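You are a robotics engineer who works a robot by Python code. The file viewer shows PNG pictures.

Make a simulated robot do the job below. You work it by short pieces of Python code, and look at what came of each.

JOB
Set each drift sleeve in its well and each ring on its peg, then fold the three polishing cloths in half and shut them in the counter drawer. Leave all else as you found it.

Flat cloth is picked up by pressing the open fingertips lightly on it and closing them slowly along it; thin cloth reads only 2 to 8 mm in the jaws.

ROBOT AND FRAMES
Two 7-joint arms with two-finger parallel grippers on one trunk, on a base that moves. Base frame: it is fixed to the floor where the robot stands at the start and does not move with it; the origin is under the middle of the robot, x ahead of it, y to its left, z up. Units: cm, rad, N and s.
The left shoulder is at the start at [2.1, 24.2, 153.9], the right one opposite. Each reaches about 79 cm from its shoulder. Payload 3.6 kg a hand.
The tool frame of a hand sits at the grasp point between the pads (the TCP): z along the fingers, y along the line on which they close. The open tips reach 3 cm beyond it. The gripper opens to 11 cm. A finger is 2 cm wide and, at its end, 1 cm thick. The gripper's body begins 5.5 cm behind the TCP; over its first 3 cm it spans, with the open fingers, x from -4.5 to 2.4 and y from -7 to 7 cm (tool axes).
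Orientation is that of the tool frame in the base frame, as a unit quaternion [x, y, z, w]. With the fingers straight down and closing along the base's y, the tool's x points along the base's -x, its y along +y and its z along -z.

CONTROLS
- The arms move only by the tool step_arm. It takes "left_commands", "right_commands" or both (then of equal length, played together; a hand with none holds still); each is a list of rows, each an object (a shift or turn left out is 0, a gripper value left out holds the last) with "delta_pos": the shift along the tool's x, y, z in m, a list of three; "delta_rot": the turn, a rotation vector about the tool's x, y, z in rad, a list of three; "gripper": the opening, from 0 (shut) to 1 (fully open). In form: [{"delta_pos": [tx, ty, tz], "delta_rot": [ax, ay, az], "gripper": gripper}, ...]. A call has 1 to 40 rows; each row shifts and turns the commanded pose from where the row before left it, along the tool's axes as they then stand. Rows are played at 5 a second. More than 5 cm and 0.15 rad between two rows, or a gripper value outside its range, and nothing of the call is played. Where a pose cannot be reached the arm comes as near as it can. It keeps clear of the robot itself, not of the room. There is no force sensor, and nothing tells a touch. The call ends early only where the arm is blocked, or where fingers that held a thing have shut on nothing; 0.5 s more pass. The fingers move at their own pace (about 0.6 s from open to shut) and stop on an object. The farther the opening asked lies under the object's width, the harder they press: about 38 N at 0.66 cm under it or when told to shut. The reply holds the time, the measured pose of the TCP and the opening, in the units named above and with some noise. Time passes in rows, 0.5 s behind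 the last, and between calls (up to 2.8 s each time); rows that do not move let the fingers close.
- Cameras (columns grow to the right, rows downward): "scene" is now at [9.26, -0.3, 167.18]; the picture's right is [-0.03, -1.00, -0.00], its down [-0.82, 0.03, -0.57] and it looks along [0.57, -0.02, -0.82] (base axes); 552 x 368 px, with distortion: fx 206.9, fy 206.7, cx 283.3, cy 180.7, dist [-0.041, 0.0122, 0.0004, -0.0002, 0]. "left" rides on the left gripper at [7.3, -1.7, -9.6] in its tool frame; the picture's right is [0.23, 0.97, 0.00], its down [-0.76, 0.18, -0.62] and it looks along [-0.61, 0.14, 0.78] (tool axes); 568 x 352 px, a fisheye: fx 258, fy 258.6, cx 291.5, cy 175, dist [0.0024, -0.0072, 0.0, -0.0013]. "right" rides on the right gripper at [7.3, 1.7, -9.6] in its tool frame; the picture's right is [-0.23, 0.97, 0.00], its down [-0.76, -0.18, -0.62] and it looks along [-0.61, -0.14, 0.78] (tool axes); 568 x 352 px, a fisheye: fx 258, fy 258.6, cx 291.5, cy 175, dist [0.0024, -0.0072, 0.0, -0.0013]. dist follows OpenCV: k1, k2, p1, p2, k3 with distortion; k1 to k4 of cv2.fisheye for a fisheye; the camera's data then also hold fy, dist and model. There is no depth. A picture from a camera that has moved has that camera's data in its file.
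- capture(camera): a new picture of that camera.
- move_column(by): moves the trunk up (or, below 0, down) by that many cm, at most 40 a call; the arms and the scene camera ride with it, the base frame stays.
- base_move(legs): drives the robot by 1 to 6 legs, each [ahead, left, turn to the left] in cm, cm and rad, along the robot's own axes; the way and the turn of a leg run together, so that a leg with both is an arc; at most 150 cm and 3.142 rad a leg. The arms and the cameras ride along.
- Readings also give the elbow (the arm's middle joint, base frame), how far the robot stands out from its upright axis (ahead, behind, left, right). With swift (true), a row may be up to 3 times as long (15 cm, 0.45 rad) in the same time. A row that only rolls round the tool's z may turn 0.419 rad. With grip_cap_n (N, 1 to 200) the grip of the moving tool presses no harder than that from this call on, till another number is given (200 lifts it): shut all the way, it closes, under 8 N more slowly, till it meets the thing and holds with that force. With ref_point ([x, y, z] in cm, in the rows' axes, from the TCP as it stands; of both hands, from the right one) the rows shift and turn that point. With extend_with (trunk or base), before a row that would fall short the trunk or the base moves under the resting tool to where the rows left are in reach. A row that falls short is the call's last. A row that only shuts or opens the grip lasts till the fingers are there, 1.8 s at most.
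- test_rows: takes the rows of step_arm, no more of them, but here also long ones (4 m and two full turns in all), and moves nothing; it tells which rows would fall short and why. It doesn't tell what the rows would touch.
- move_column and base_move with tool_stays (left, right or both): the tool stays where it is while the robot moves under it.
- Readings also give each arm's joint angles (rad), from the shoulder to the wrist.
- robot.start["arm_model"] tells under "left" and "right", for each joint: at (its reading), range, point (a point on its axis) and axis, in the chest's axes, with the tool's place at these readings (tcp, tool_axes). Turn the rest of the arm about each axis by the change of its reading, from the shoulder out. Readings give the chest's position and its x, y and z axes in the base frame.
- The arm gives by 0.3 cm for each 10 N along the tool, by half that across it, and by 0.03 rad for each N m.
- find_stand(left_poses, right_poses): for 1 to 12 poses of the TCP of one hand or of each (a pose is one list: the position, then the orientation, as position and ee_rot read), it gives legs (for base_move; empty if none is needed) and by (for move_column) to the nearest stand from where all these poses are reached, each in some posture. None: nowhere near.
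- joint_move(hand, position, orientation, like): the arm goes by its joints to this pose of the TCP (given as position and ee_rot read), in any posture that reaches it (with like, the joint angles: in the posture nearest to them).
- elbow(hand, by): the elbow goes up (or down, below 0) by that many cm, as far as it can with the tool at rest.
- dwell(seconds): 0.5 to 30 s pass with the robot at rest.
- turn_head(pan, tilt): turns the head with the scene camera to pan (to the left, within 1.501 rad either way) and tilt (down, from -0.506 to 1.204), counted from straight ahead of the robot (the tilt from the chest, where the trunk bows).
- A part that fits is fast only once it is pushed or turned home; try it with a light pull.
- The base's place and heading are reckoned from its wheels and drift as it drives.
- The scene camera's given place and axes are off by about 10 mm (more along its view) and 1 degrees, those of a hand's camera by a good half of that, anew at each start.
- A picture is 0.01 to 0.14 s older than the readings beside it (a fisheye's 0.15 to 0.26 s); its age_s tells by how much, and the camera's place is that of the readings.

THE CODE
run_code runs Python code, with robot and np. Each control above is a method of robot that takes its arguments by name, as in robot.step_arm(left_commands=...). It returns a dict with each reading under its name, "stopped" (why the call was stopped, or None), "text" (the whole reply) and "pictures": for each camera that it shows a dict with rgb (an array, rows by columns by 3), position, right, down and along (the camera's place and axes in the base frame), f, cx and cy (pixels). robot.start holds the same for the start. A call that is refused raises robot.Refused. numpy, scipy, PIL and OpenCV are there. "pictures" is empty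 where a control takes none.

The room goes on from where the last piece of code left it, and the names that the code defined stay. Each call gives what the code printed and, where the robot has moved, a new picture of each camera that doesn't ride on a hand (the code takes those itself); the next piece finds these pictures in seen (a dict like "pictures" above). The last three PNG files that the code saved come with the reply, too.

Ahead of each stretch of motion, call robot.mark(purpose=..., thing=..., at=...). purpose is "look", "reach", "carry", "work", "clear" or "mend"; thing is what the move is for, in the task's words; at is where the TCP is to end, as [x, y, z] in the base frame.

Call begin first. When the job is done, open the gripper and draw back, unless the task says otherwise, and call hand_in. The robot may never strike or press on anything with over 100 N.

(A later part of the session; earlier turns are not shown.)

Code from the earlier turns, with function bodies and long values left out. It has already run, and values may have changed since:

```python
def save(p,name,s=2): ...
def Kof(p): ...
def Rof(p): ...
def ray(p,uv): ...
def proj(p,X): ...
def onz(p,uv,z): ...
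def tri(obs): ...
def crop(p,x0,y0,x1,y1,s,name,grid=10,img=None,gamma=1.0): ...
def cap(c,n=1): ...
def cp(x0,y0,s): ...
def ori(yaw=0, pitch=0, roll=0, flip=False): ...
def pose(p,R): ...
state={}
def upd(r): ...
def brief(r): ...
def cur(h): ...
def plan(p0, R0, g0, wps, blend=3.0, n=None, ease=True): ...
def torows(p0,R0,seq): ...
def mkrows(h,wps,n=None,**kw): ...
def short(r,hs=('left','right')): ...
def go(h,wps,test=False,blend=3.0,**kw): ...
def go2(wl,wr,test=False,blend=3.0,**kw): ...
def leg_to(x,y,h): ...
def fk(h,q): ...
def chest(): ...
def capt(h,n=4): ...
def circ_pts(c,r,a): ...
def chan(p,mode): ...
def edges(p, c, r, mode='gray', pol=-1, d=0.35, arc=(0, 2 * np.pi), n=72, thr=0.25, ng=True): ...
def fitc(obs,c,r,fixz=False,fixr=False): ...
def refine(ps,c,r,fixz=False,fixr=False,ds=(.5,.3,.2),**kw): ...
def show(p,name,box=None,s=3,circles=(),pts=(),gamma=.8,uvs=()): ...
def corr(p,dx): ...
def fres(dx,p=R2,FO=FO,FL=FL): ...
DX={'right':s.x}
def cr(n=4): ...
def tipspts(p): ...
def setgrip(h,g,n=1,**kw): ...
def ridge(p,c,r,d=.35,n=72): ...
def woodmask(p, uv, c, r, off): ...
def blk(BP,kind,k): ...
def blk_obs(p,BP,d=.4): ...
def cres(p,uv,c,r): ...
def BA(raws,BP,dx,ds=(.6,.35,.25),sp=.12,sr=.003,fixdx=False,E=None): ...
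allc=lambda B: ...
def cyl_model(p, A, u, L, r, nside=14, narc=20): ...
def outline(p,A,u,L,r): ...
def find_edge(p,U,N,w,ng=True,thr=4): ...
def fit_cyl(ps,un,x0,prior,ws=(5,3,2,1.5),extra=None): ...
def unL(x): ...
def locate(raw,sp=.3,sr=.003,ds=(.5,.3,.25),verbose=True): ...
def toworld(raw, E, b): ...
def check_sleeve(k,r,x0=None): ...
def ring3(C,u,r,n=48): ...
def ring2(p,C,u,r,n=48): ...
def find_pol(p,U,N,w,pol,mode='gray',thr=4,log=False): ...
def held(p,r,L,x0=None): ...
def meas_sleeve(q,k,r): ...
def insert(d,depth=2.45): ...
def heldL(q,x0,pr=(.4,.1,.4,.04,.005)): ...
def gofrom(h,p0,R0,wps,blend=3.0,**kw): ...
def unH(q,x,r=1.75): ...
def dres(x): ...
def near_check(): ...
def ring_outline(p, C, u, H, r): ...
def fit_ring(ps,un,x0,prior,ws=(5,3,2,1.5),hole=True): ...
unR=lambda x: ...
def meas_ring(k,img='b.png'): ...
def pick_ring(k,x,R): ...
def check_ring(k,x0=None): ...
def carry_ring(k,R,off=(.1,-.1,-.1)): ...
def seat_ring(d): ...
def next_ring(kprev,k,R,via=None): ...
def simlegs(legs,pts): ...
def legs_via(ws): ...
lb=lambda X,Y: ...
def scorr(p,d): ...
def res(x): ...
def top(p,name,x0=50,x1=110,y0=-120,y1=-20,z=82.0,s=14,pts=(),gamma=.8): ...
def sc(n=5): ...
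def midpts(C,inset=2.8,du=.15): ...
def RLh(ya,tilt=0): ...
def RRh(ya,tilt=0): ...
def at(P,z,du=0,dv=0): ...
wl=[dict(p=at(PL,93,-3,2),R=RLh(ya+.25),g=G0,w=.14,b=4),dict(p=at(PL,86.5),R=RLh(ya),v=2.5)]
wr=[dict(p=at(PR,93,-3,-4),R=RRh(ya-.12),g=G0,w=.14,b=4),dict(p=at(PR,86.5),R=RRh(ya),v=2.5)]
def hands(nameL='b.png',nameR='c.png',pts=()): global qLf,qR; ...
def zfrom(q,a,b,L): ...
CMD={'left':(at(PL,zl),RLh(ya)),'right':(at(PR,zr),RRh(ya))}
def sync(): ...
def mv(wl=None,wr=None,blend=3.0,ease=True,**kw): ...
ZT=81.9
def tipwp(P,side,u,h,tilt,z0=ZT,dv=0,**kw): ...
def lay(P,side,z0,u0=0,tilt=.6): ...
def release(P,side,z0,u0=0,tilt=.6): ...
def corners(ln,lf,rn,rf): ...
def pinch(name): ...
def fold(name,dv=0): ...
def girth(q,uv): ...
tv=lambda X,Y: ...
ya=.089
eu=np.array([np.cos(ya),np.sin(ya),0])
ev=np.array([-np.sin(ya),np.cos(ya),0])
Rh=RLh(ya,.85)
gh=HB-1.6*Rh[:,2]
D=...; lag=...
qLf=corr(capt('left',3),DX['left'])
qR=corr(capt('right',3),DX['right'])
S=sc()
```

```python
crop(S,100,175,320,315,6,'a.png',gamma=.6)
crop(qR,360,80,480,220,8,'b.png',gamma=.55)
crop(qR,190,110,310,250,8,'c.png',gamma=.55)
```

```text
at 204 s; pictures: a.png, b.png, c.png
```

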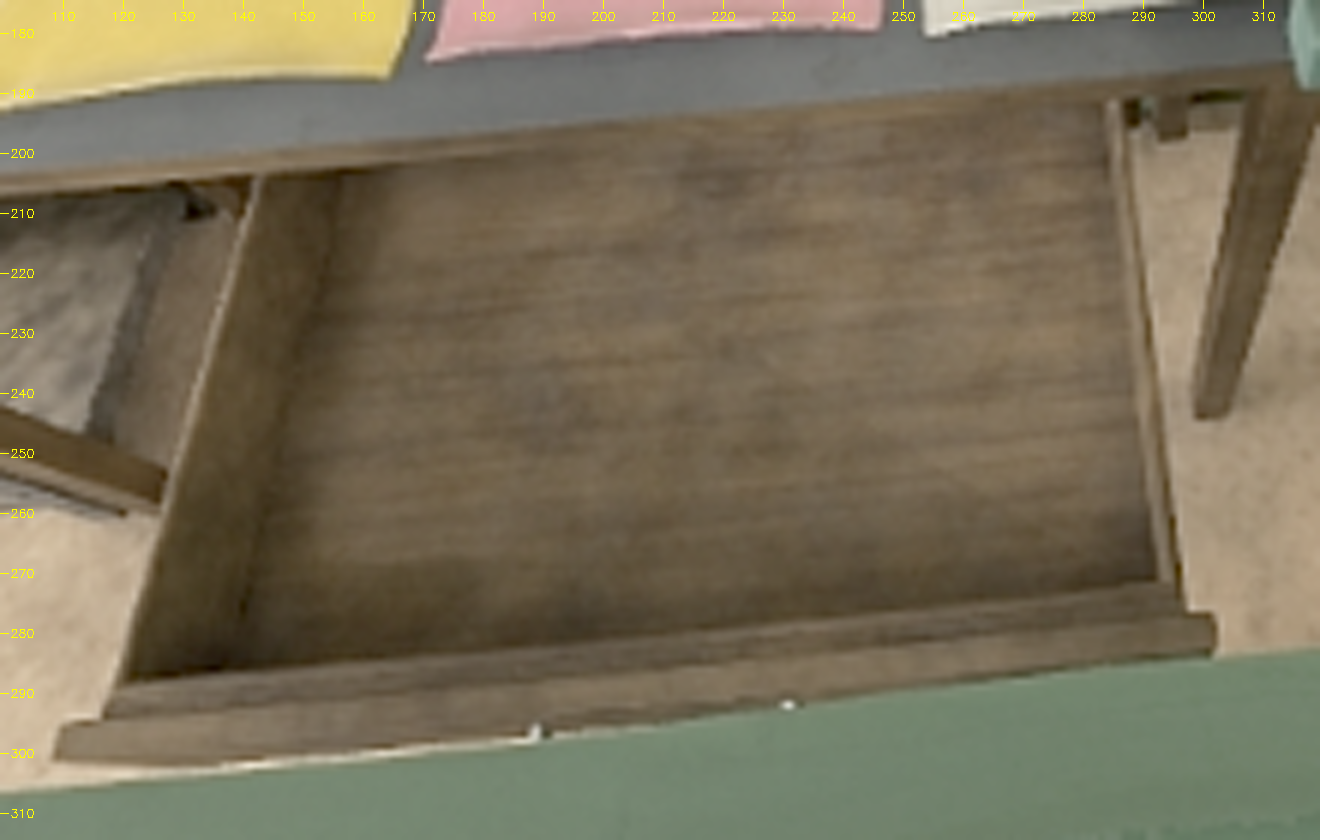

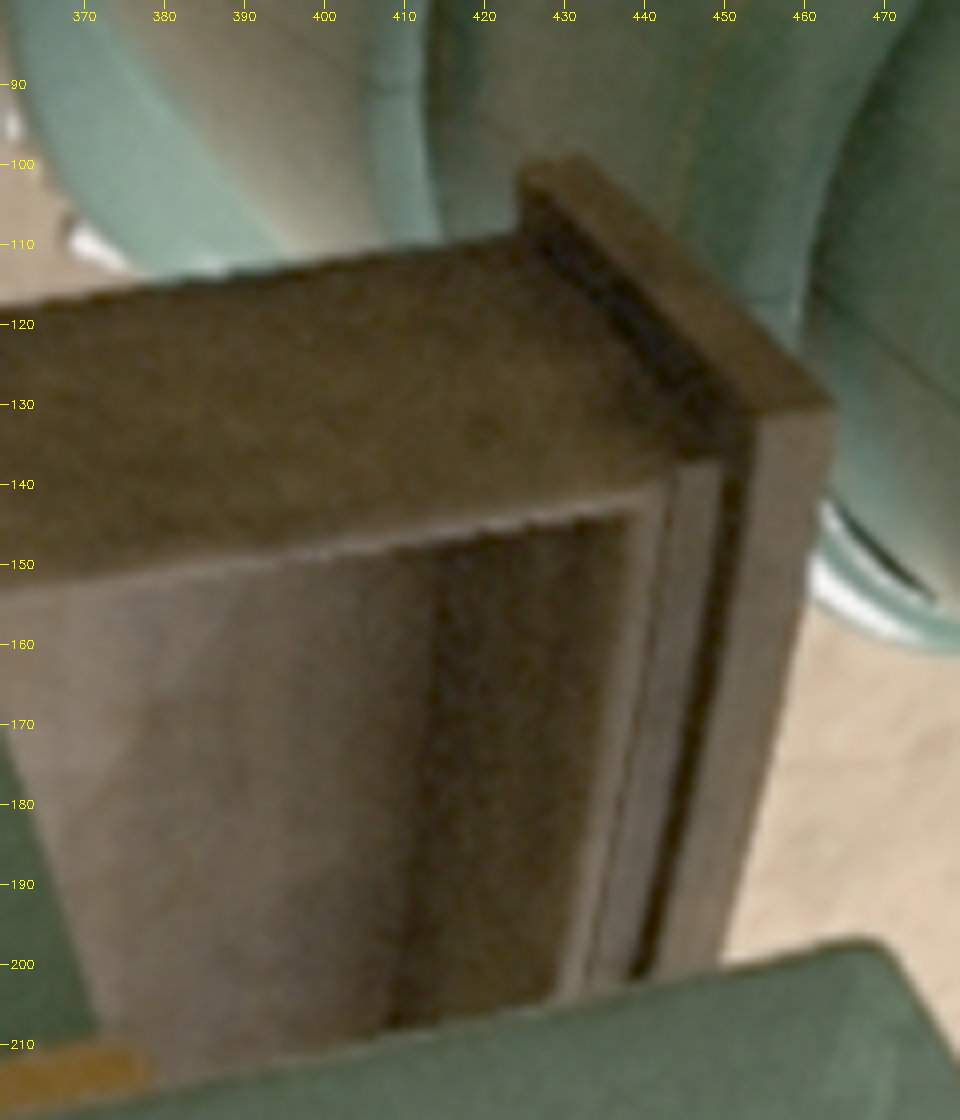

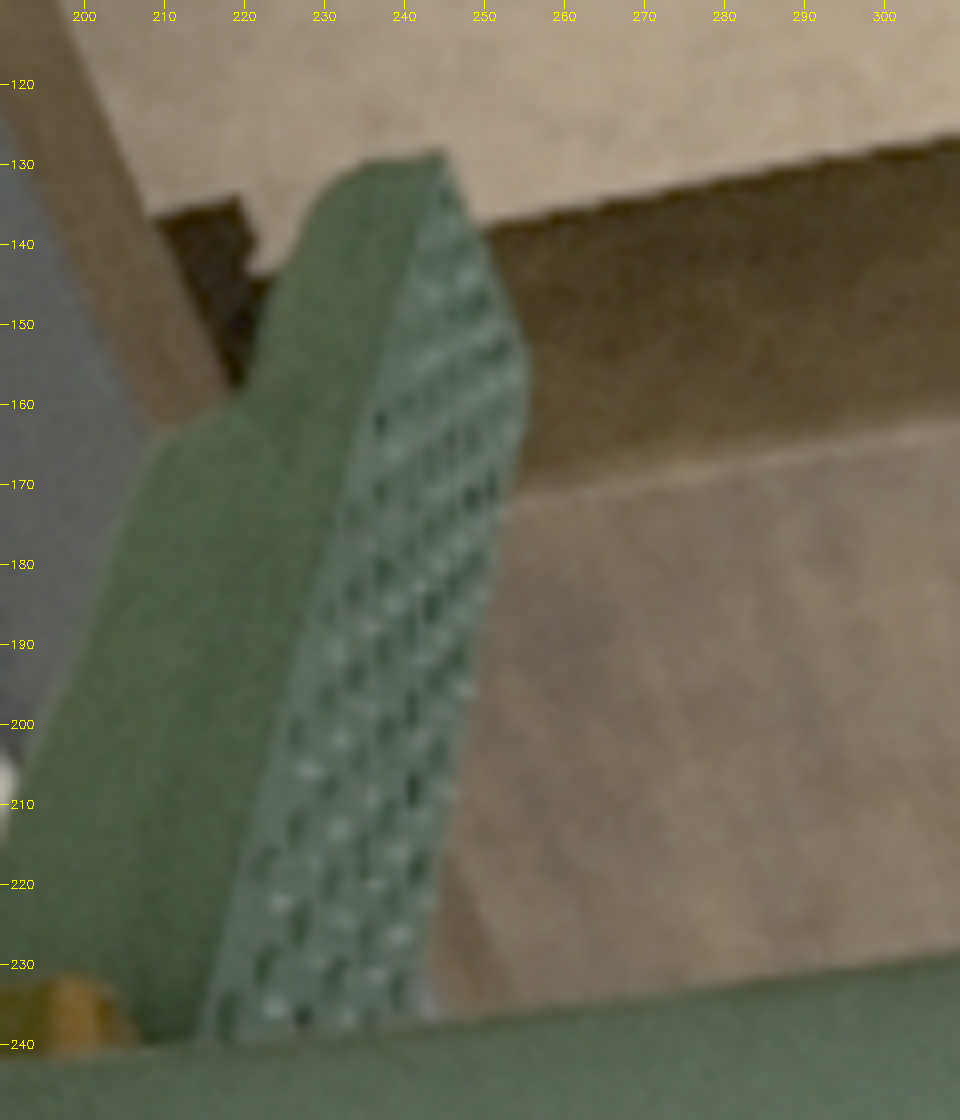

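```python
a=cp(100,175,6);b=cp(360,80,8)
E0=np.array([65.26,-107.2,0])
def uvz(X): X=np.array(X).reshape(-1,3); d=X-E0; return np.c_[d@eu,d@ev,X[:,2]].round(2)
print(eu,ev,S['position'],qR['position'])
for nm,s_,r_ in [('panel outer top',(1216,655),(836,408)),('panel inner top',(1213,613),(757,413)),('inner corner top',(1158,581),(630,513)),('box outer corner',(1184,611),(722,460))]:
    X,e=tri([(S,a(*s_)),(qR,b(*r_))]);print(nm,X,uvz(X),e)
for z in(77,77.5,78,78.5):
    print(z,'left wall top',uvz(onz(S,[a(260,180),a(122,680)],z)).tolist(),'right wall inner',uvz(onz(S,[a(1107,105),a(1158,580)],z)).tolist(),'front inner',uvz(onz(S,[a(130,680),a(1158,580)],z)).tolist())
for z in(69,69.5,70,70.5,71):
    print(z,'floor/left',uvz(onz(S,[a(340,180),a(235,660)],z)).tolist(),'floor/front',uvz(onz(qR,[b(440,560),b(392,1015)],z)).tolist())
```

```text
[0.996 0.089 0.   ] [-0.089  0.996  0.   ] [ 29.88  -97.676 140.606] [  54.514 -116.406  101.178]
panel outer top [  36.176 -102.258   78.128] [[-28.53   7.51  78.13]] [0.35, 0.35]
panel inner top [  37.863 -102.291   78.334] [[-26.85   7.32  78.33]] [0.24, 0.24]
inner corner top [ 39.299 -99.97   77.444] [[-25.22   9.51  77.44]] [0.06, 0.06]
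box outer corner [  37.975 -101.069   77.758] [[-26.63   8.53  77.76]] [0.13, 0.13]
77 left wall top [[0.91, 58.36, 77.0], [-25.12, 58.22, 77.0]] right wall inner [[0.95, 9.28, 77.0], [-25.15, 9.44, 77.0]] front inner [[-25.15, 57.84, 77.0], [-25.15, 9.44, 77.0]]
77.5 left wall top [[0.63, 58.0, 77.5], [-25.19, 57.86, 77.5]] right wall inner [[0.67, 9.3, 77.5], [-25.22, 9.47, 77.5]] front inner [[-25.22, 57.48, 77.5], [-25.22, 9.47, 77.5]]
78 left wall top [[0.35, 57.64, 78.0], [-25.26, 57.5, 78.0]] right wall inner [[0.39, 9.33, 78.0], [-25.29, 9.49, 78.0]] front inner [[-25.29, 57.12, 78.0], [-25.29, 9.49, 78.0]]
78.5 left wall top [[0.07, 57.28, 78.5], [-25.33, 57.14, 78.5]] right wall inner [[0.11, 9.36, 78.5], [-25.37, 9.52, 78.5]] front inner [[-25.37, 56.77, 78.5], [-25.37, 9.52, 78.5]]
69 floor/left [[4.83, 58.8, 69.0], [-23.48, 58.15, 69.0]] floor/front [[-25.68, 16.24, 69.0], [-25.62, 29.52, 69.0]]
69.5 floor/left [[4.56, 58.47, 69.5], [-23.56, 57.83, 69.5]] floor/front [[-25.46, 15.86, 69.5], [-25.4, 28.93, 69.5]]
70 floor/left [[4.28, 58.15, 70.0], [-23.63, 57.51, 70.0]] floor/front [[-25.24, 15.48, 70.0], [-25.18, 28.34, 70.0]]
70.5 floor/left [[4.01, 57.83, 70.5], [-23.71, 57.19, 70.5]] floor/front [[-25.02, 15.1, 70.5], [-24.96, 27.76, 70.5]]
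71 floor/left [[3.74, 57.51, 71.0], [-23.79, 56.87, 71.0]] floor/front [[-24.8, 14.72, 71.0], [-24.74, 27.17, 71.0]]
at 204 s; pictures: none, as the robot has not moved
```

```python
top(S,'a.png',55,95,-120,-25,z=82.2)
top(qR,'b.png',58,92,-120,-85,z=82.2,s=24)
print(uvz([*state['robot x, y, heading'][:2],0]),state['stands out'],state['trunk travel left (down, up)'])
```

```text
[[-45.77  13.09   0.  ]] [42.0, 32.0, 50.0, 48.0] [-40.1, 36.2]
at 204 s; pictures: a.png, b.png
```

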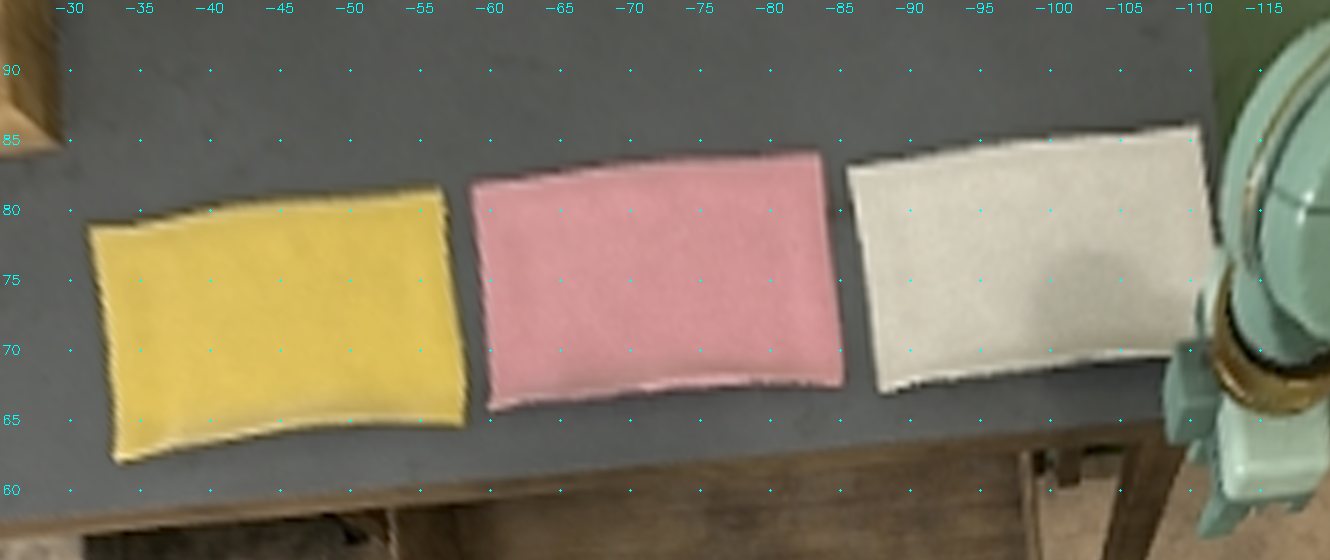

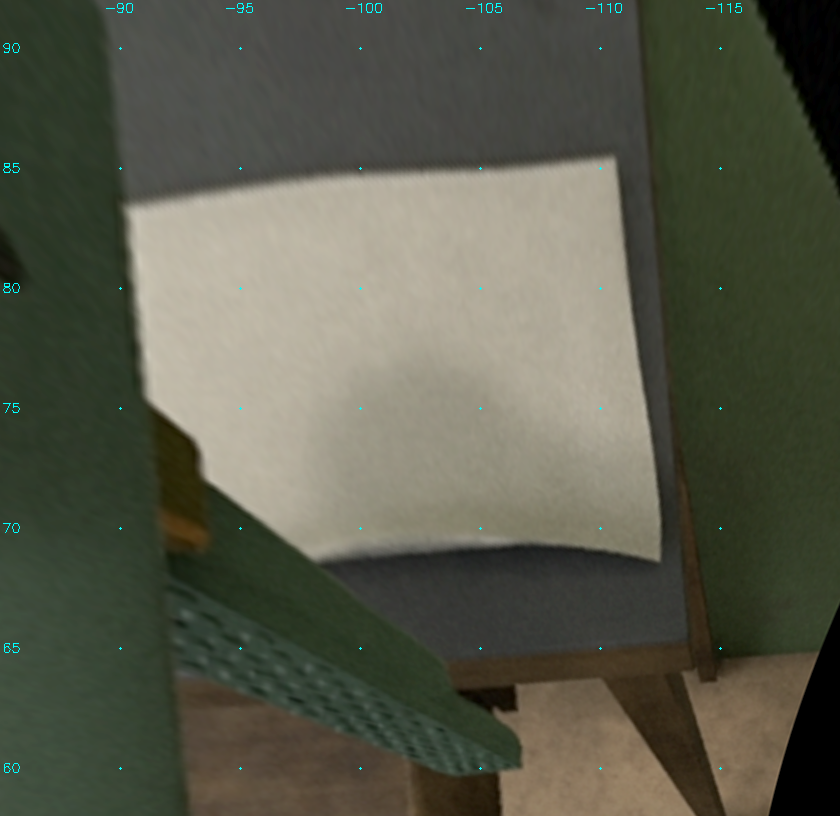

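```python
def W(u,v,z): return E0+u*eu+v*ev+np.array([0,0,z])
def tw(side,u,v,z,tilt,**kw):
    R=(RLh if side=='L' else RRh)(ya,tilt);return dict(p=W(u,v,z)-3*R[:,2],R=R,**kw)
print(uvz([[67.7,-90.5,0],[69.1,-109.7,0],[67.1,-87.7,0],[69,-112.5,0]]))
GP=3.3/11
p0=CMD['left'][0]
wl=[dict(p=p0-4.2*Rh[:,2],g=GP,v=2,b=1.5),dict(p=p0-4.2*Rh[:,2]+[2,0,9],v=3.5,b=4),tw('L',-10,20,89,.3,v=4.2,b=5),tw('L',4.7,16.4,85,.1,v=3.5)]
wr=[dict(t=6),tw('R',4.4,-2.8,85,.1,v=1.5,g=GP)]
def carry(s,u,v,v2,z0=70.2): return [tw(s,u,v,82,.1),tw(s,u-2,v,94,.05),tw(s,-3.5,(v+v2)/2,99,0),tw(s,-3.5,v2,z0+16.3,0),tw(s,-5.8,v2,z0+14.3,0),tw(s,-12.5,v2,z0+8,0),tw(s,-18.7,v2,z0+1.6,0)]
go2(wl,wr,test=True)
def testlong(wl,wr):
    a={}
    for h,w in(('left',wl),('right',wr)):
        p,R=cur(h);seq=[]
        for x in w:
            p=x.get('p',p);R=x.get('R',R);seq.append((np.array(p),R,.3))
        a[h+'_commands']=torows(*cur(h),seq)
    print(robot.test_rows(**a)['text'])
testlong(wl+carry('L',5.5,16.4,33.2),[dict(),dict(),dict(),wr[1]]+carry('R',5.2,-2.8,14))
```

```text
[[ 3.91 16.42  0.  ]
 [ 3.6  -2.83  0.  ]
 [ 3.57 19.26  0.  ]
 [ 3.25 -5.61  0.  ]]
Traceback (most recent call last):
  File "code101", line 7, in <module>
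    wl=[dict(p=p0-4.2*Rh[:,2],g=GP,v=2,b=1.5),dict(p=p0-4.2*Rh[:,2]+[2,0,9],v=3.5,b=4),tw('L',-10,20,89,.3,v=4.2,b=5),tw('L',4.7,16.4,85,.1,v=3.5)]
                                                                                       ~~^^^^^^^^^^^^^^^^^^^^^^^^^^^^
TypeError: tw() got multiple values for argument 'v'
at 204 s; pictures: none, as the robot has not moved
```

```python
def tw(side,u_,v_,z_,tilt,**kw):
    R=(RLh if side=='L' else RRh)(ya,tilt);return dict(p=W(u_,v_,z_)-3*R[:,2],R=R,**kw)
wl=[dict(p=p0-4.2*Rh[:,2],g=GP,v=2,b=1.5),dict(p=p0-4.2*Rh[:,2]+[2,0,9],v=3.5,b=4),tw('L',-10,20,89,.3,v=4.2,b=5),tw('L',4.7,16.4,85,.1,v=3.5)]
wr=[dict(t=6),tw('R',4.4,-2.8,85,.1,v=1.5,g=GP)]
def carry(s,u,v,v2,z0=70.2): return [tw(s,u,v,82,.1),tw(s,u-2,v,94,.05),tw(s,-3.5,(v+v2)/2,99,0),tw(s,-3.5,v2,z0+16.3,0),tw(s,-5.8,v2,z0+14.3,0),tw(s,-12.5,v2,z0+8,0),tw(s,-18.7,v2,z0+1.6,0)]
go2(wl,wr,test=True)
def testlong(wl,wr):
    a={}
    for h,w in(('left',wl),('right',wr)):
        p,R=cur(h);seq=[]
        for x in w:
            p=x.get('p',p);R=x.get('R',R);seq.append((np.array(p),R,.3))
        a[h+'_commands']=torows(*cur(h),seq)
    print(robot.test_rows(**a)['text'])
testlong(wl+carry('L',5.5,16.4,33.2),[dict(),dict(),dict(),wr[1]]+carry('R',5.2,-2.8,14))
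```

```text
17 left hand would fall short: row 7, 8, 9, 10, 11, 12, 13, 14, 15, 16, 17 (row 7: the arm would meet the robot's body; short by 3.1 cm and 0.07 rad; another posture of the arm reaches the last pose; with extend_with the robot looks for a place from which the rows are in reach)
left hand would fall short: row 3, 4, 5, 6, 7, 8 (row 3: the arm would meet the robot's body; short by 23.6 cm and 0.489 rad; another posture of the arm reaches the last pose; with extend_with the robot looks for a place from which the rows are in reach)
at 204 s; pictures: scene
```

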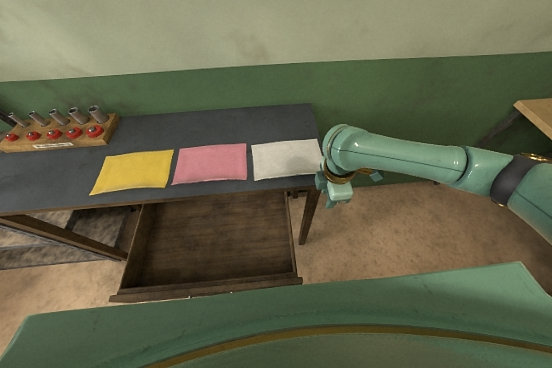

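```python
print(state['left_elbow'],state['left_joint angles'],state['right_elbow'],state['right_joint angles'],uvz(p0))
for nm,w in {'A':[dict(p=p0-4.2*Rh[:,2],g=GP,v=2,b=1.5),dict(p=p0-4.2*Rh[:,2]+[2,0,9],v=3.5,b=4),tw('L',-12,33,88,.6,v=4.2,b=6),tw('L',4.7,16.4,85,.1,v=3.8)],
 'B':[dict(p=p0-4.2*Rh[:,2],g=GP,v=2,b=1.5),dict(p=p0-4.2*Rh[:,2]+[2,0,8],v=3.5,b=4),tw('L',-8,30,87,.7,v=4.2,b=6),tw('L',4.7,16.4,85,.1,v=3.8)],
 'C':[dict(p=p0-4.2*Rh[:,2],g=GP,v=2,b=1.5),dict(p=p0-4.2*Rh[:,2]+[2,0,8],v=3.5,b=4),tw('L',-12,33,87,.3,v=4.2,b=6),tw('L',4.7,16.4,85,.1,v=3.8)]}.items():
    print(nm);go('left',w,test=True)
```

```text
[8.38, -56.6, 105.7] [-0.428, 0.707, -1.101, 1.794, -0.901, -1.222, 0.696] [47.11, -137.09, 112.2] [0.944, 0.658, -1.339, 1.988, 1.609, -1.927, 0.302] [[-33.29  33.52  74.71]]
A
18 every row is in reach
B
17 every row is in reach
C
18 every row is in reach
at 204 s; pictures: scene
```

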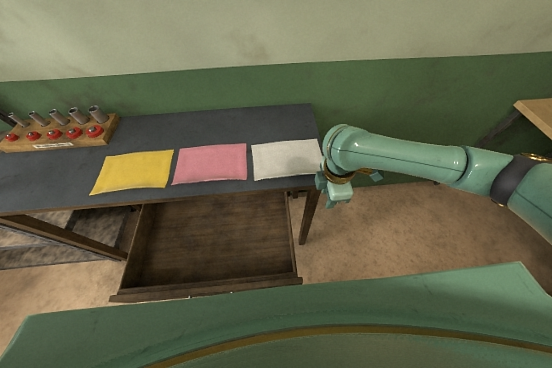

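```python
wl=[dict(p=p0-4.2*Rh[:,2],g=GP,v=2,b=1.5),dict(p=p0-4.2*Rh[:,2]+[2,0,8],v=3.5,b=4),tw('L',-8,30,87,.65,v=4.2,b=6),tw('L',4.7,16.4,85,.1,v=3.8)]
testlong(wl+carry('L',5.5,16.4,33.2),[dict(),dict(),dict(),wr[1]]+carry('R',5.2,-2.8,14))
for tl in (.15,.3):
    def carry2(s,u,v,v2,z0=70.2): return [tw(s,u,v,82,.1),tw(s,u-2,v,94,.1),tw(s,-3.5,(v+v2)/2,99,.1),tw(s,-3.5,v2,z0+16.3,.1),tw(s,-5.8,v2,z0+14.3,.1),tw(s,-12.5,v2,z0+8,tl),tw(s,-17.5,v2,z0+1.6,tl),tw(s,-20.5,v2,z0+2.6,tl),tw(s,-19,v2,z0+12,tl)]
    testlong(wl+carry2('L',5.5,16.4,33.2),[dict(),dict(),dict(),wr[1]]+carry2('R',5.2,-2.8,14))
```

```text
every row is in reach
every row is in reach
every row is in reach
at 204 s; pictures: scene
```

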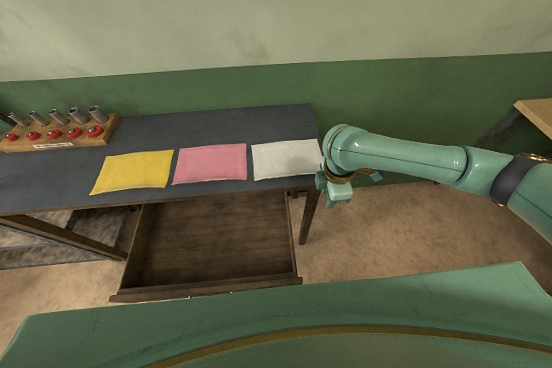

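```python
robot.mark(purpose='clear',thing='drawer handle',at=[float(v) for v in p0-4.2*Rh[:,2]])
setgrip('left',GP,grip_cap_n=200)
sync()
p0=CMD['left'][0]
robot.mark(purpose='reach',thing='folded white polishing cloth',at=[float(v) for v in wr[1]['p']])
wl=[dict(p=p0-4.2*Rh[:,2],R=Rh,g=GP,v=2,b=1.5),dict(p=p0-4.2*Rh[:,2]+[2,0,8],v=3.5,b=4),tw('L',-8,30,87,.65,v=4.2,b=6),tw('L',4.7,16.4,85,.1,v=3.8)]
mv(wl,wr,grip_cap_n=200)
S=sc();show(S,'a.png',box=(60,110,360,320),s=4)
hands(pts=[W(3.9,16.4,82.2),W(3.6,-2.8,82.2)])
```

```text
t 204.1 stopped: None ["left joints allow a turn about the tool's z of: [4.712, -2.618]"]
  left [29.0, -76.76, 74.63] [0.615, 0.672, 0.305, 0.279] open 3.3 elbow [8.4, -56.69, 105.69] q [-0.428, 0.705, -1.108, 1.789, -0.901, -1.216, 0.691]
t 208.1 stopped: None []
  left [68.26, -90.38, 87.96] lag [ 0.075  0.094 -0.025] open 3.3 elbow [41.22, -76.3, 104.9]
  right [69.6, -109.64, 87.97] lag [ 0.007 -0.016 -0.015] open 3.23 elbow [49.29, -131.61, 111.29]
at 208 s; pictures: scene, a.png, b.png, c.png
```

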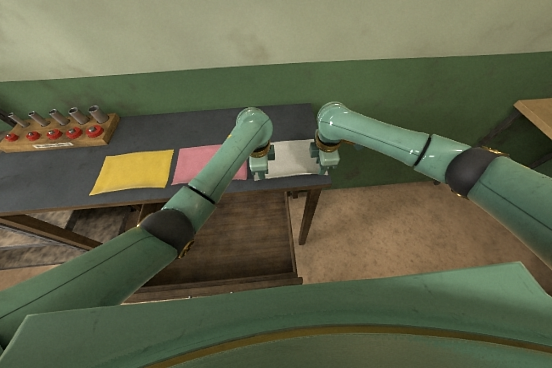

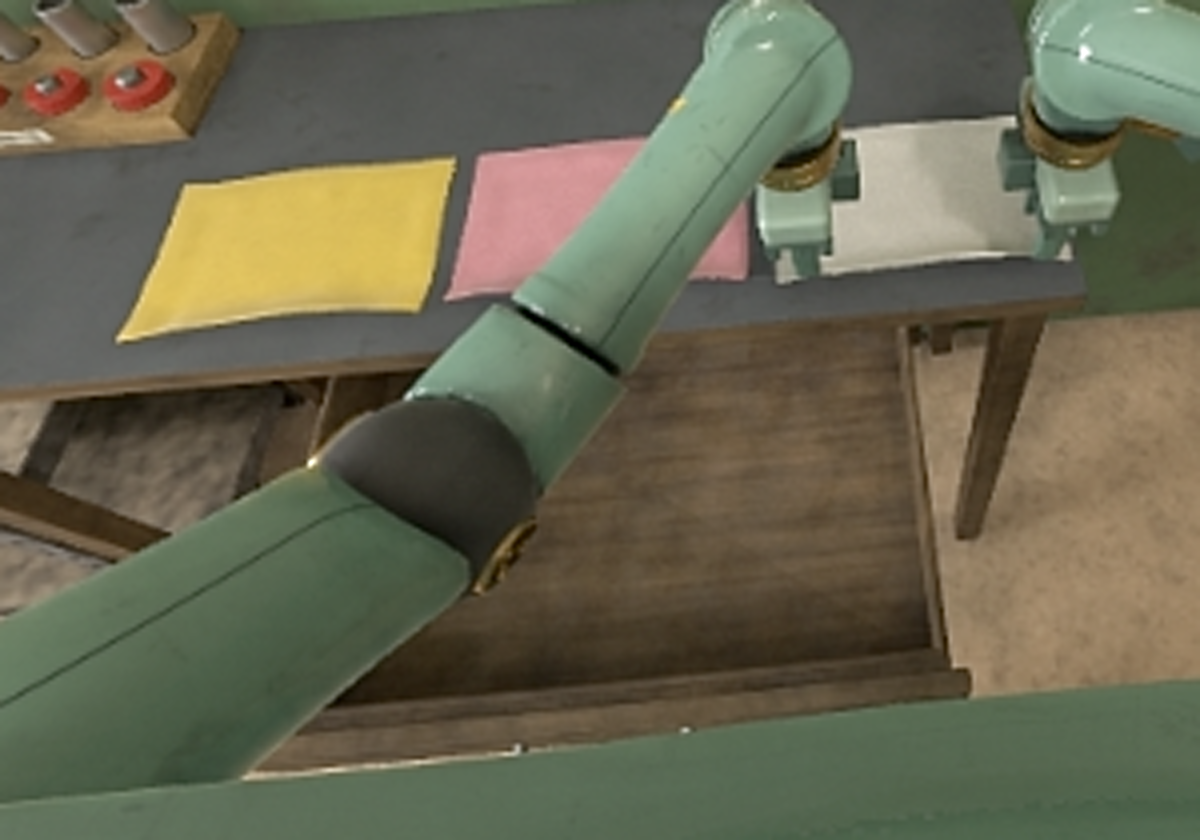

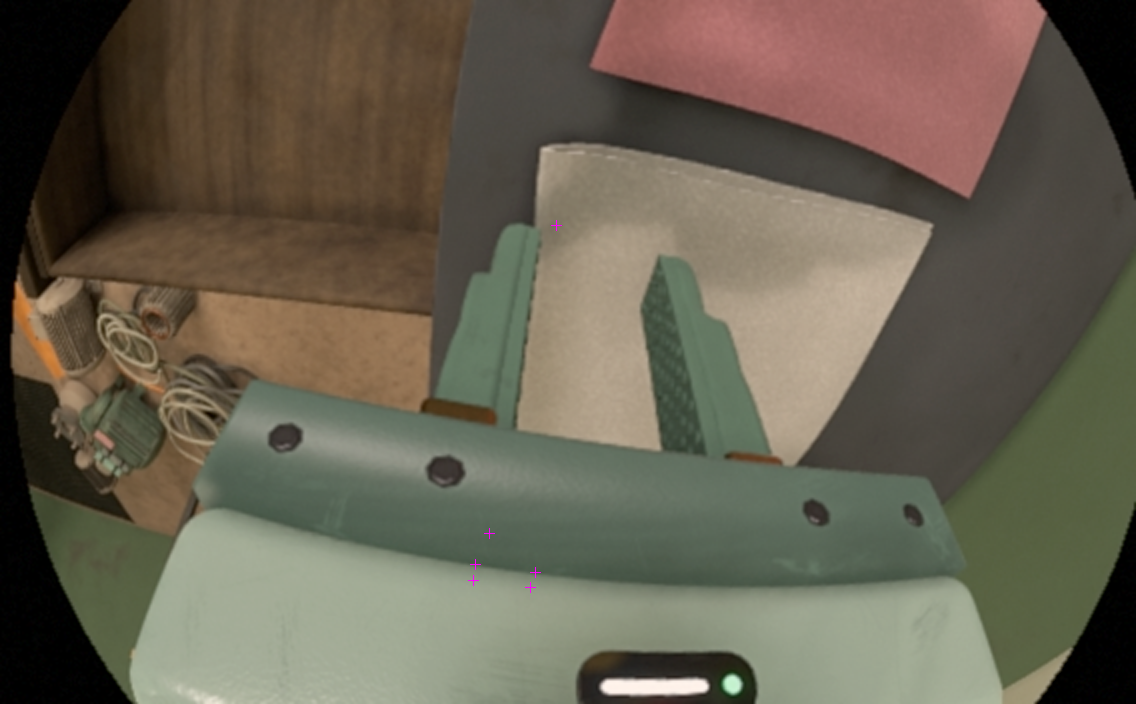

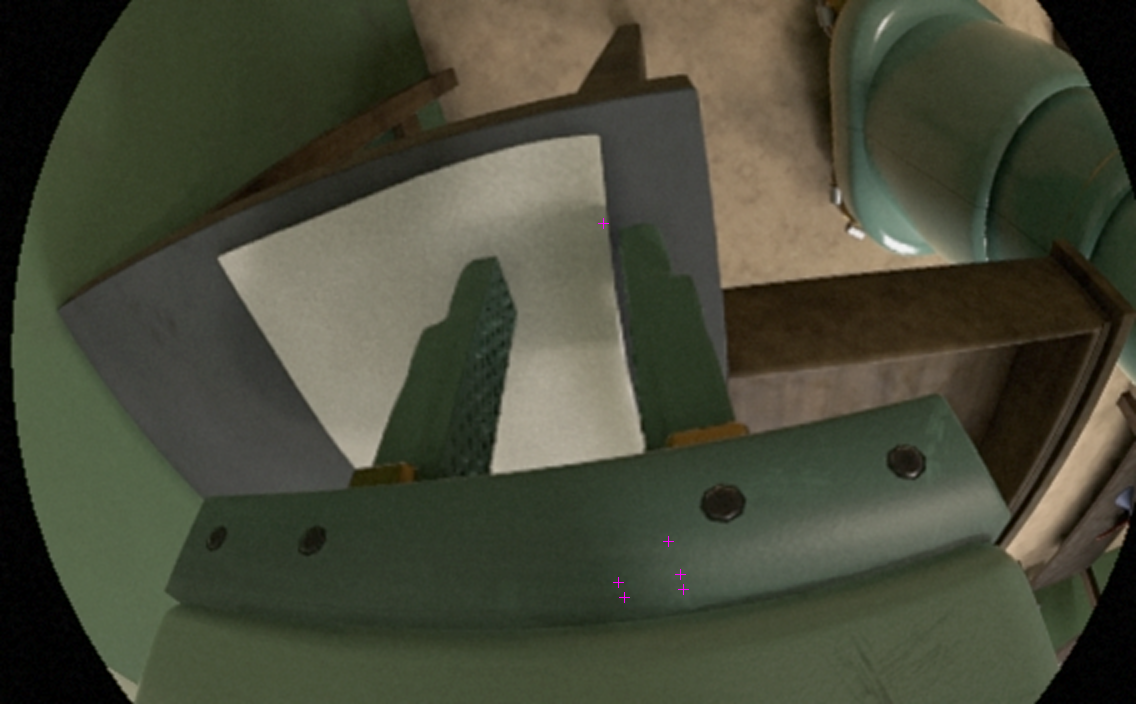

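```python
f2=cp(0,0,2)
for z in (82.0,82.5,83.0):
    print(z,'L',uvz(onz(qLf,[f2(541,148),f2(536,222),f2(933,224)],z)).tolist(),'edge',uvz(onz(qLf,[f2(457,100),f2(438,250)],z)).tolist())
    print(z,'R',uvz(onz(qR,[f2(600,137),f2(609,230),f2(622,330),f2(219,258)],z)).tolist(),'edge',uvz(onz(qR,[f2(700,130),f2(720,260)],z)).tolist())
a=cp(60,110,4)
for s_,q,r_ in(((779,283),qLf,(541,148)),((1073,258),qR,(600,137))):
    X,e=tri([(S,a(*s_)),(q,f2(*r_))]);print(uvz(X),e)
crop(qLf,240,55,360,175,8,'b.png');crop(qR,220,50,340,170,8,'c.png')
```

```text
82.0 L [[2.91, 18.89, 82.0], [3.23, 16.33, 82.0], [19.26, 20.06, 82.0]] edge [[0.13, 20.04, 82.0], [0.07, 14.8, 82.0]]
82.0 R [[3.12, -5.55, 82.0], [3.52, -2.46, 82.0], [3.87, 1.55, 82.0], [20.11, -5.18, 82.0]] edge [[0.2, -5.27, 82.0], [0.1, -0.81, 82.0]]
82.5 L [[2.87, 19.04, 82.5], [3.17, 16.56, 82.5], [18.7, 20.17, 82.5]] edge [[0.18, 20.15, 82.5], [0.12, 15.08, 82.5]]
82.5 R [[3.06, -5.68, 82.5], [3.43, -2.7, 82.5], [3.78, 1.18, 82.5], [19.47, -5.32, 82.5]] edge [[0.23, -5.41, 82.5], [0.14, -1.1, 82.5]]
83.0 L [[2.83, 19.19, 83.0], [3.12, 16.79, 83.0], [18.14, 20.28, 83.0]] edge [[0.22, 20.26, 83.0], [0.17, 15.36, 83.0]]
83.0 R [[2.99, -5.81, 83.0], [3.35, -2.93, 83.0], [3.68, 0.81, 83.0], [18.83, -5.47, 83.0]] edge [[0.26, -5.55, 83.0], [0.17, -1.39, 83.0]]
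[[ 2.92 19.04 82.97]] [0.16, 0.16]
[[ 3.02 -5.78 82.95]] [0.03, 0.03]
at 208 s; pictures: b.png, c.png
```

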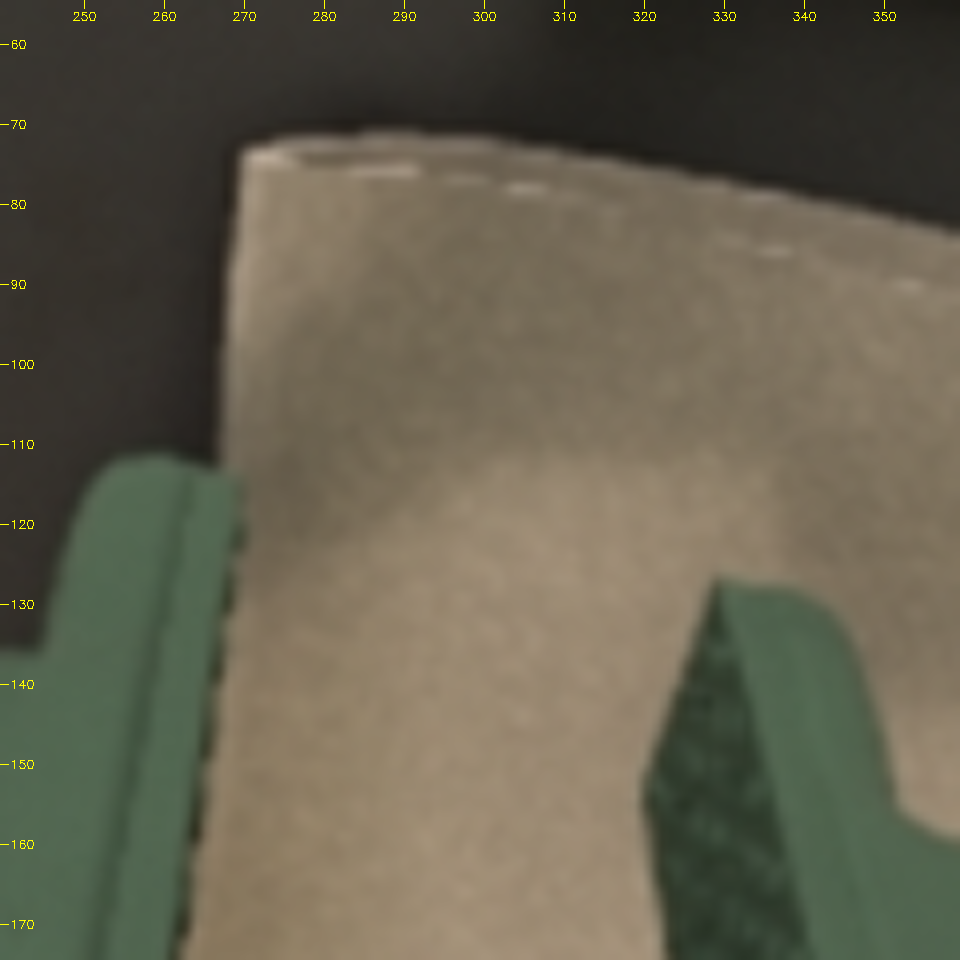

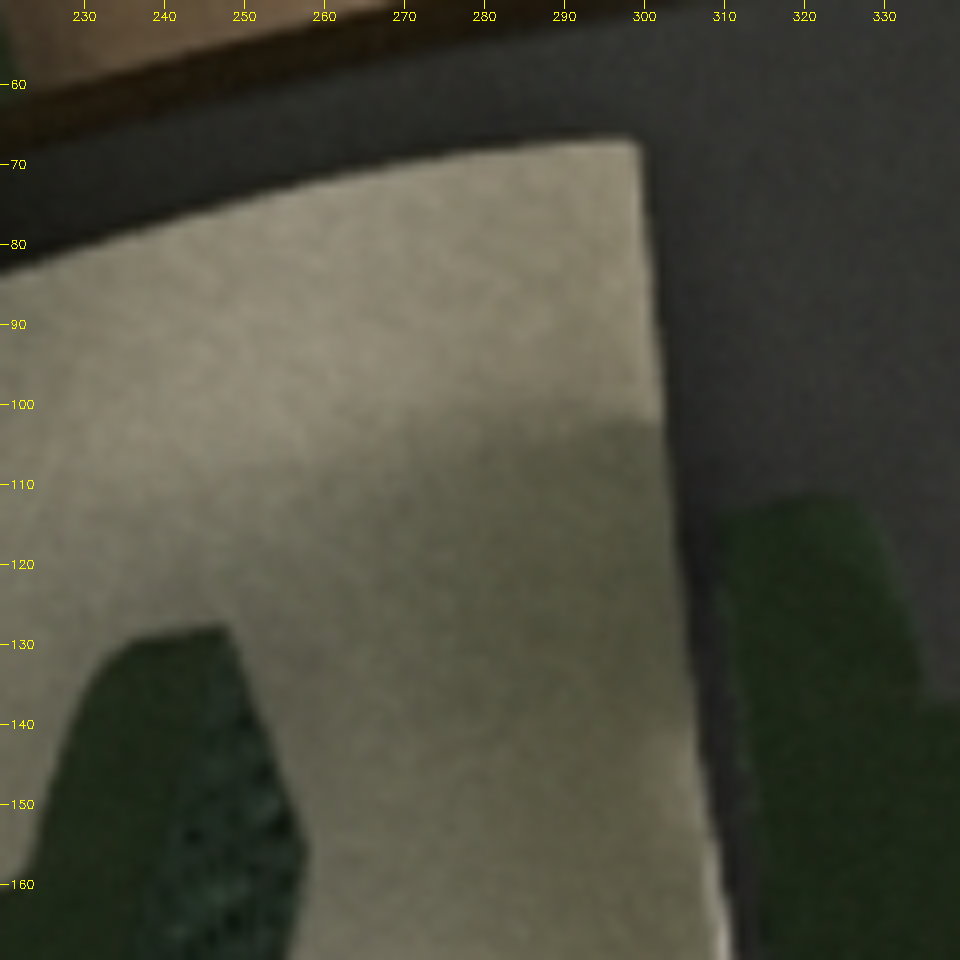

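```python
def down(uL,vL,uR,vR,zL=82.05,zR=81.8,tilt=.1):
    mv([tw('L',uL,vL,83.6,tilt,v=1.5,b=.8),tw('L',uL,vL,zL,tilt,v=.8)],[tw('R',uR,vR,83.4,tilt,v=1.5,b=.8),tw('R',uR,vR,zR,tilt,v=.8)])
robot.mark(purpose='reach',thing='folded white polishing cloth',at=[float(v) for v in tw('R',4.4,-2.9,81.8,.1)['p']])
down(4.2,16.4,4.4,-2.9)
hands()
crop(qLf,220,60,400,220,6,'b.png');crop(qR,190,60,370,220,6,'c.png')
```

```text
t 209.4 stopped: None []
  left [67.79, -90.36, 85.17] lag [0.103 0.158 0.135] open 3.26 elbow [40.81, -76.1, 104.5]
  right [69.62, -109.78, 84.93] lag [ 0.018 -0.056  0.145] open 3.23 elbow [48.8, -130.69, 110.11]
at 209 s; pictures: scene, b.png, c.png
```

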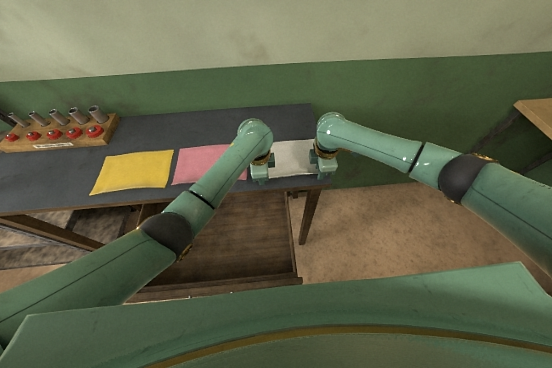

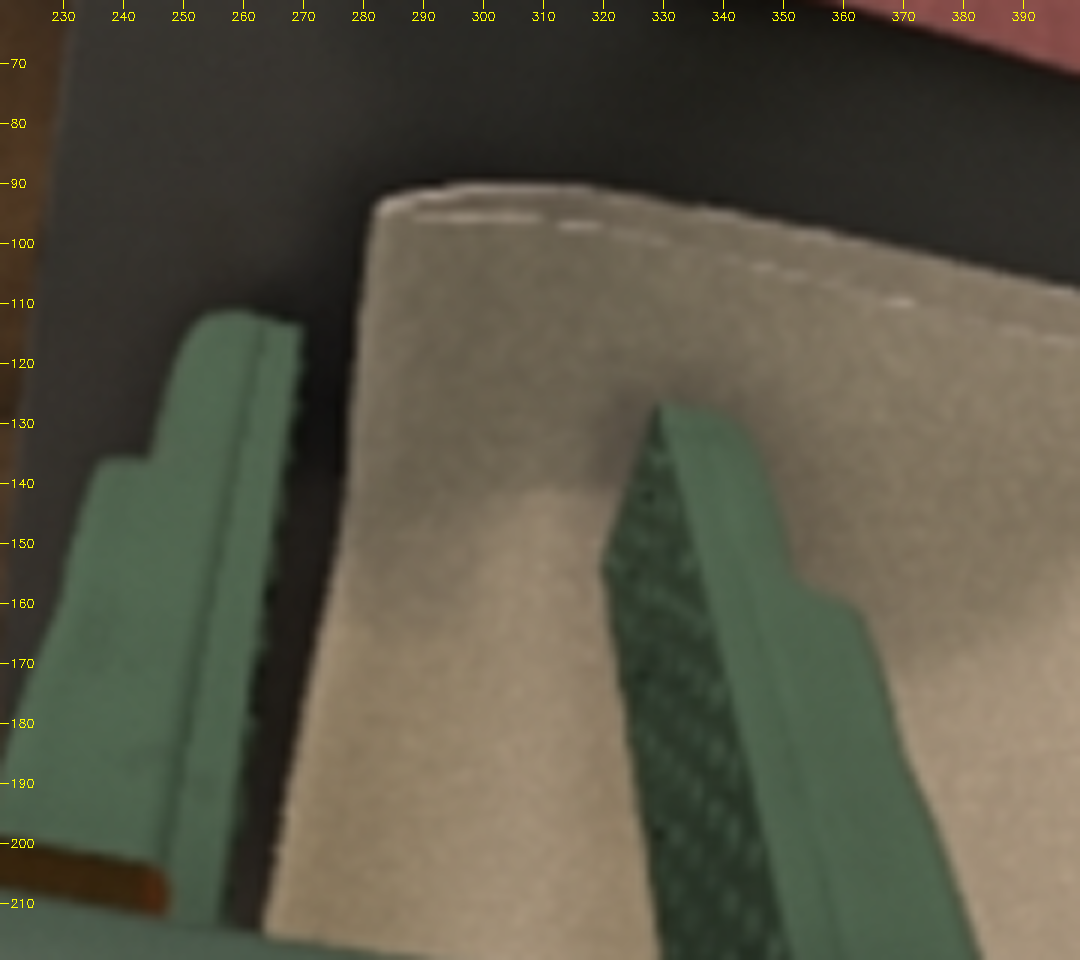

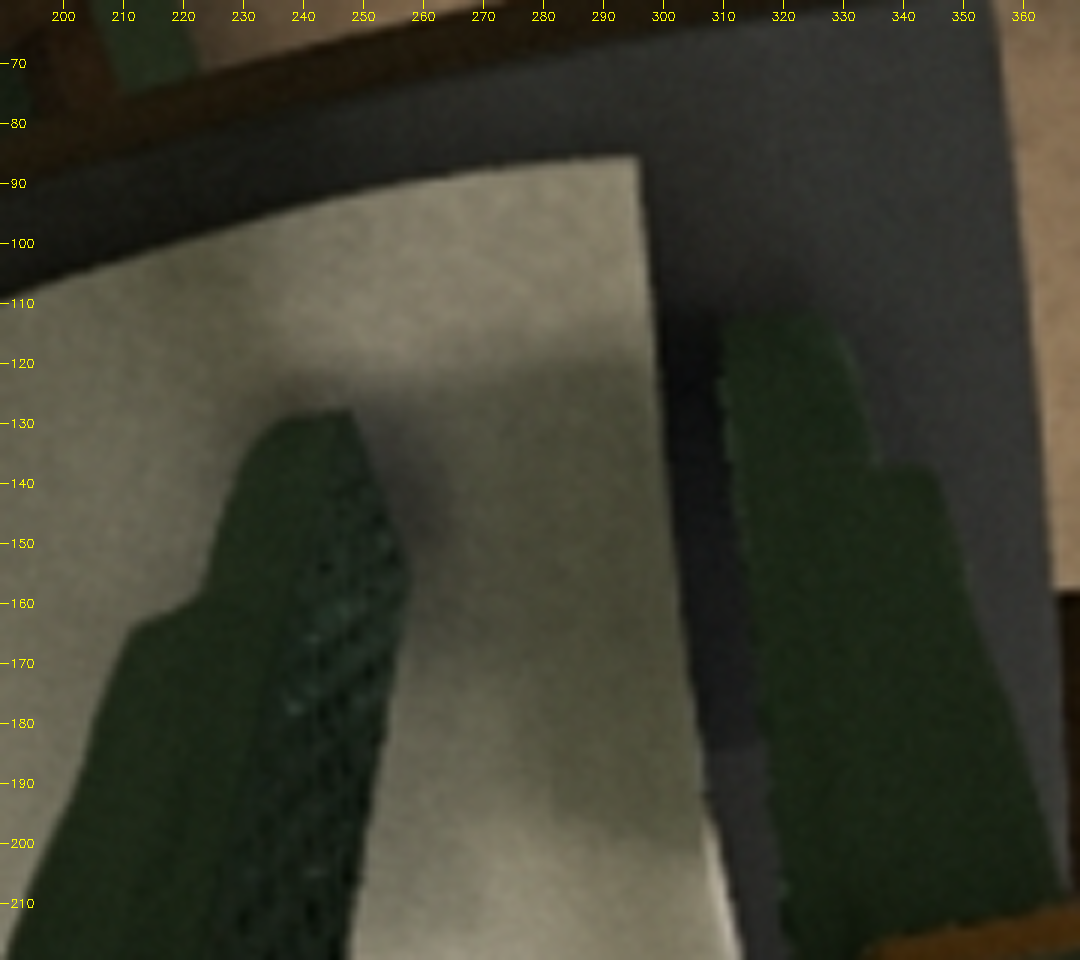

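```python
def cpinch(name,sh=1.35,dz=.05):
    robot.mark(purpose='work',thing='pinch the crease of the folded %s polishing cloth'%name,at=[float(v) for v in CMD['right'][0]+sh*eu])
    mv([dict(p=CMD['left'][0]+sh*eu+[0,0,dz],g=.55/11,t=5,b=0),dict(g=0,t=1)],[dict(p=CMD['right'][0]+sh*eu+[0,0,dz],g=.55/11,t=5,b=0),dict(g=0,t=1)],ease=False)
cpinch('white')
S=sc();show(S,'a.png',box=(200,100,360,220),s=7)
hands()
```

```text
t 211.3 stopped: None []
  left [69.11, -90.29, 85.09] lag [0.078 0.108 0.005] open 0.26 elbow [42.0, -76.6, 105.59]
  right [70.98, -109.61, 84.86] lag [ 0.033 -0.006  0.025] open 0.22 elbow [49.29, -129.79, 110.32]
at 211 s; pictures: scene, a.png, b.png, c.png
```

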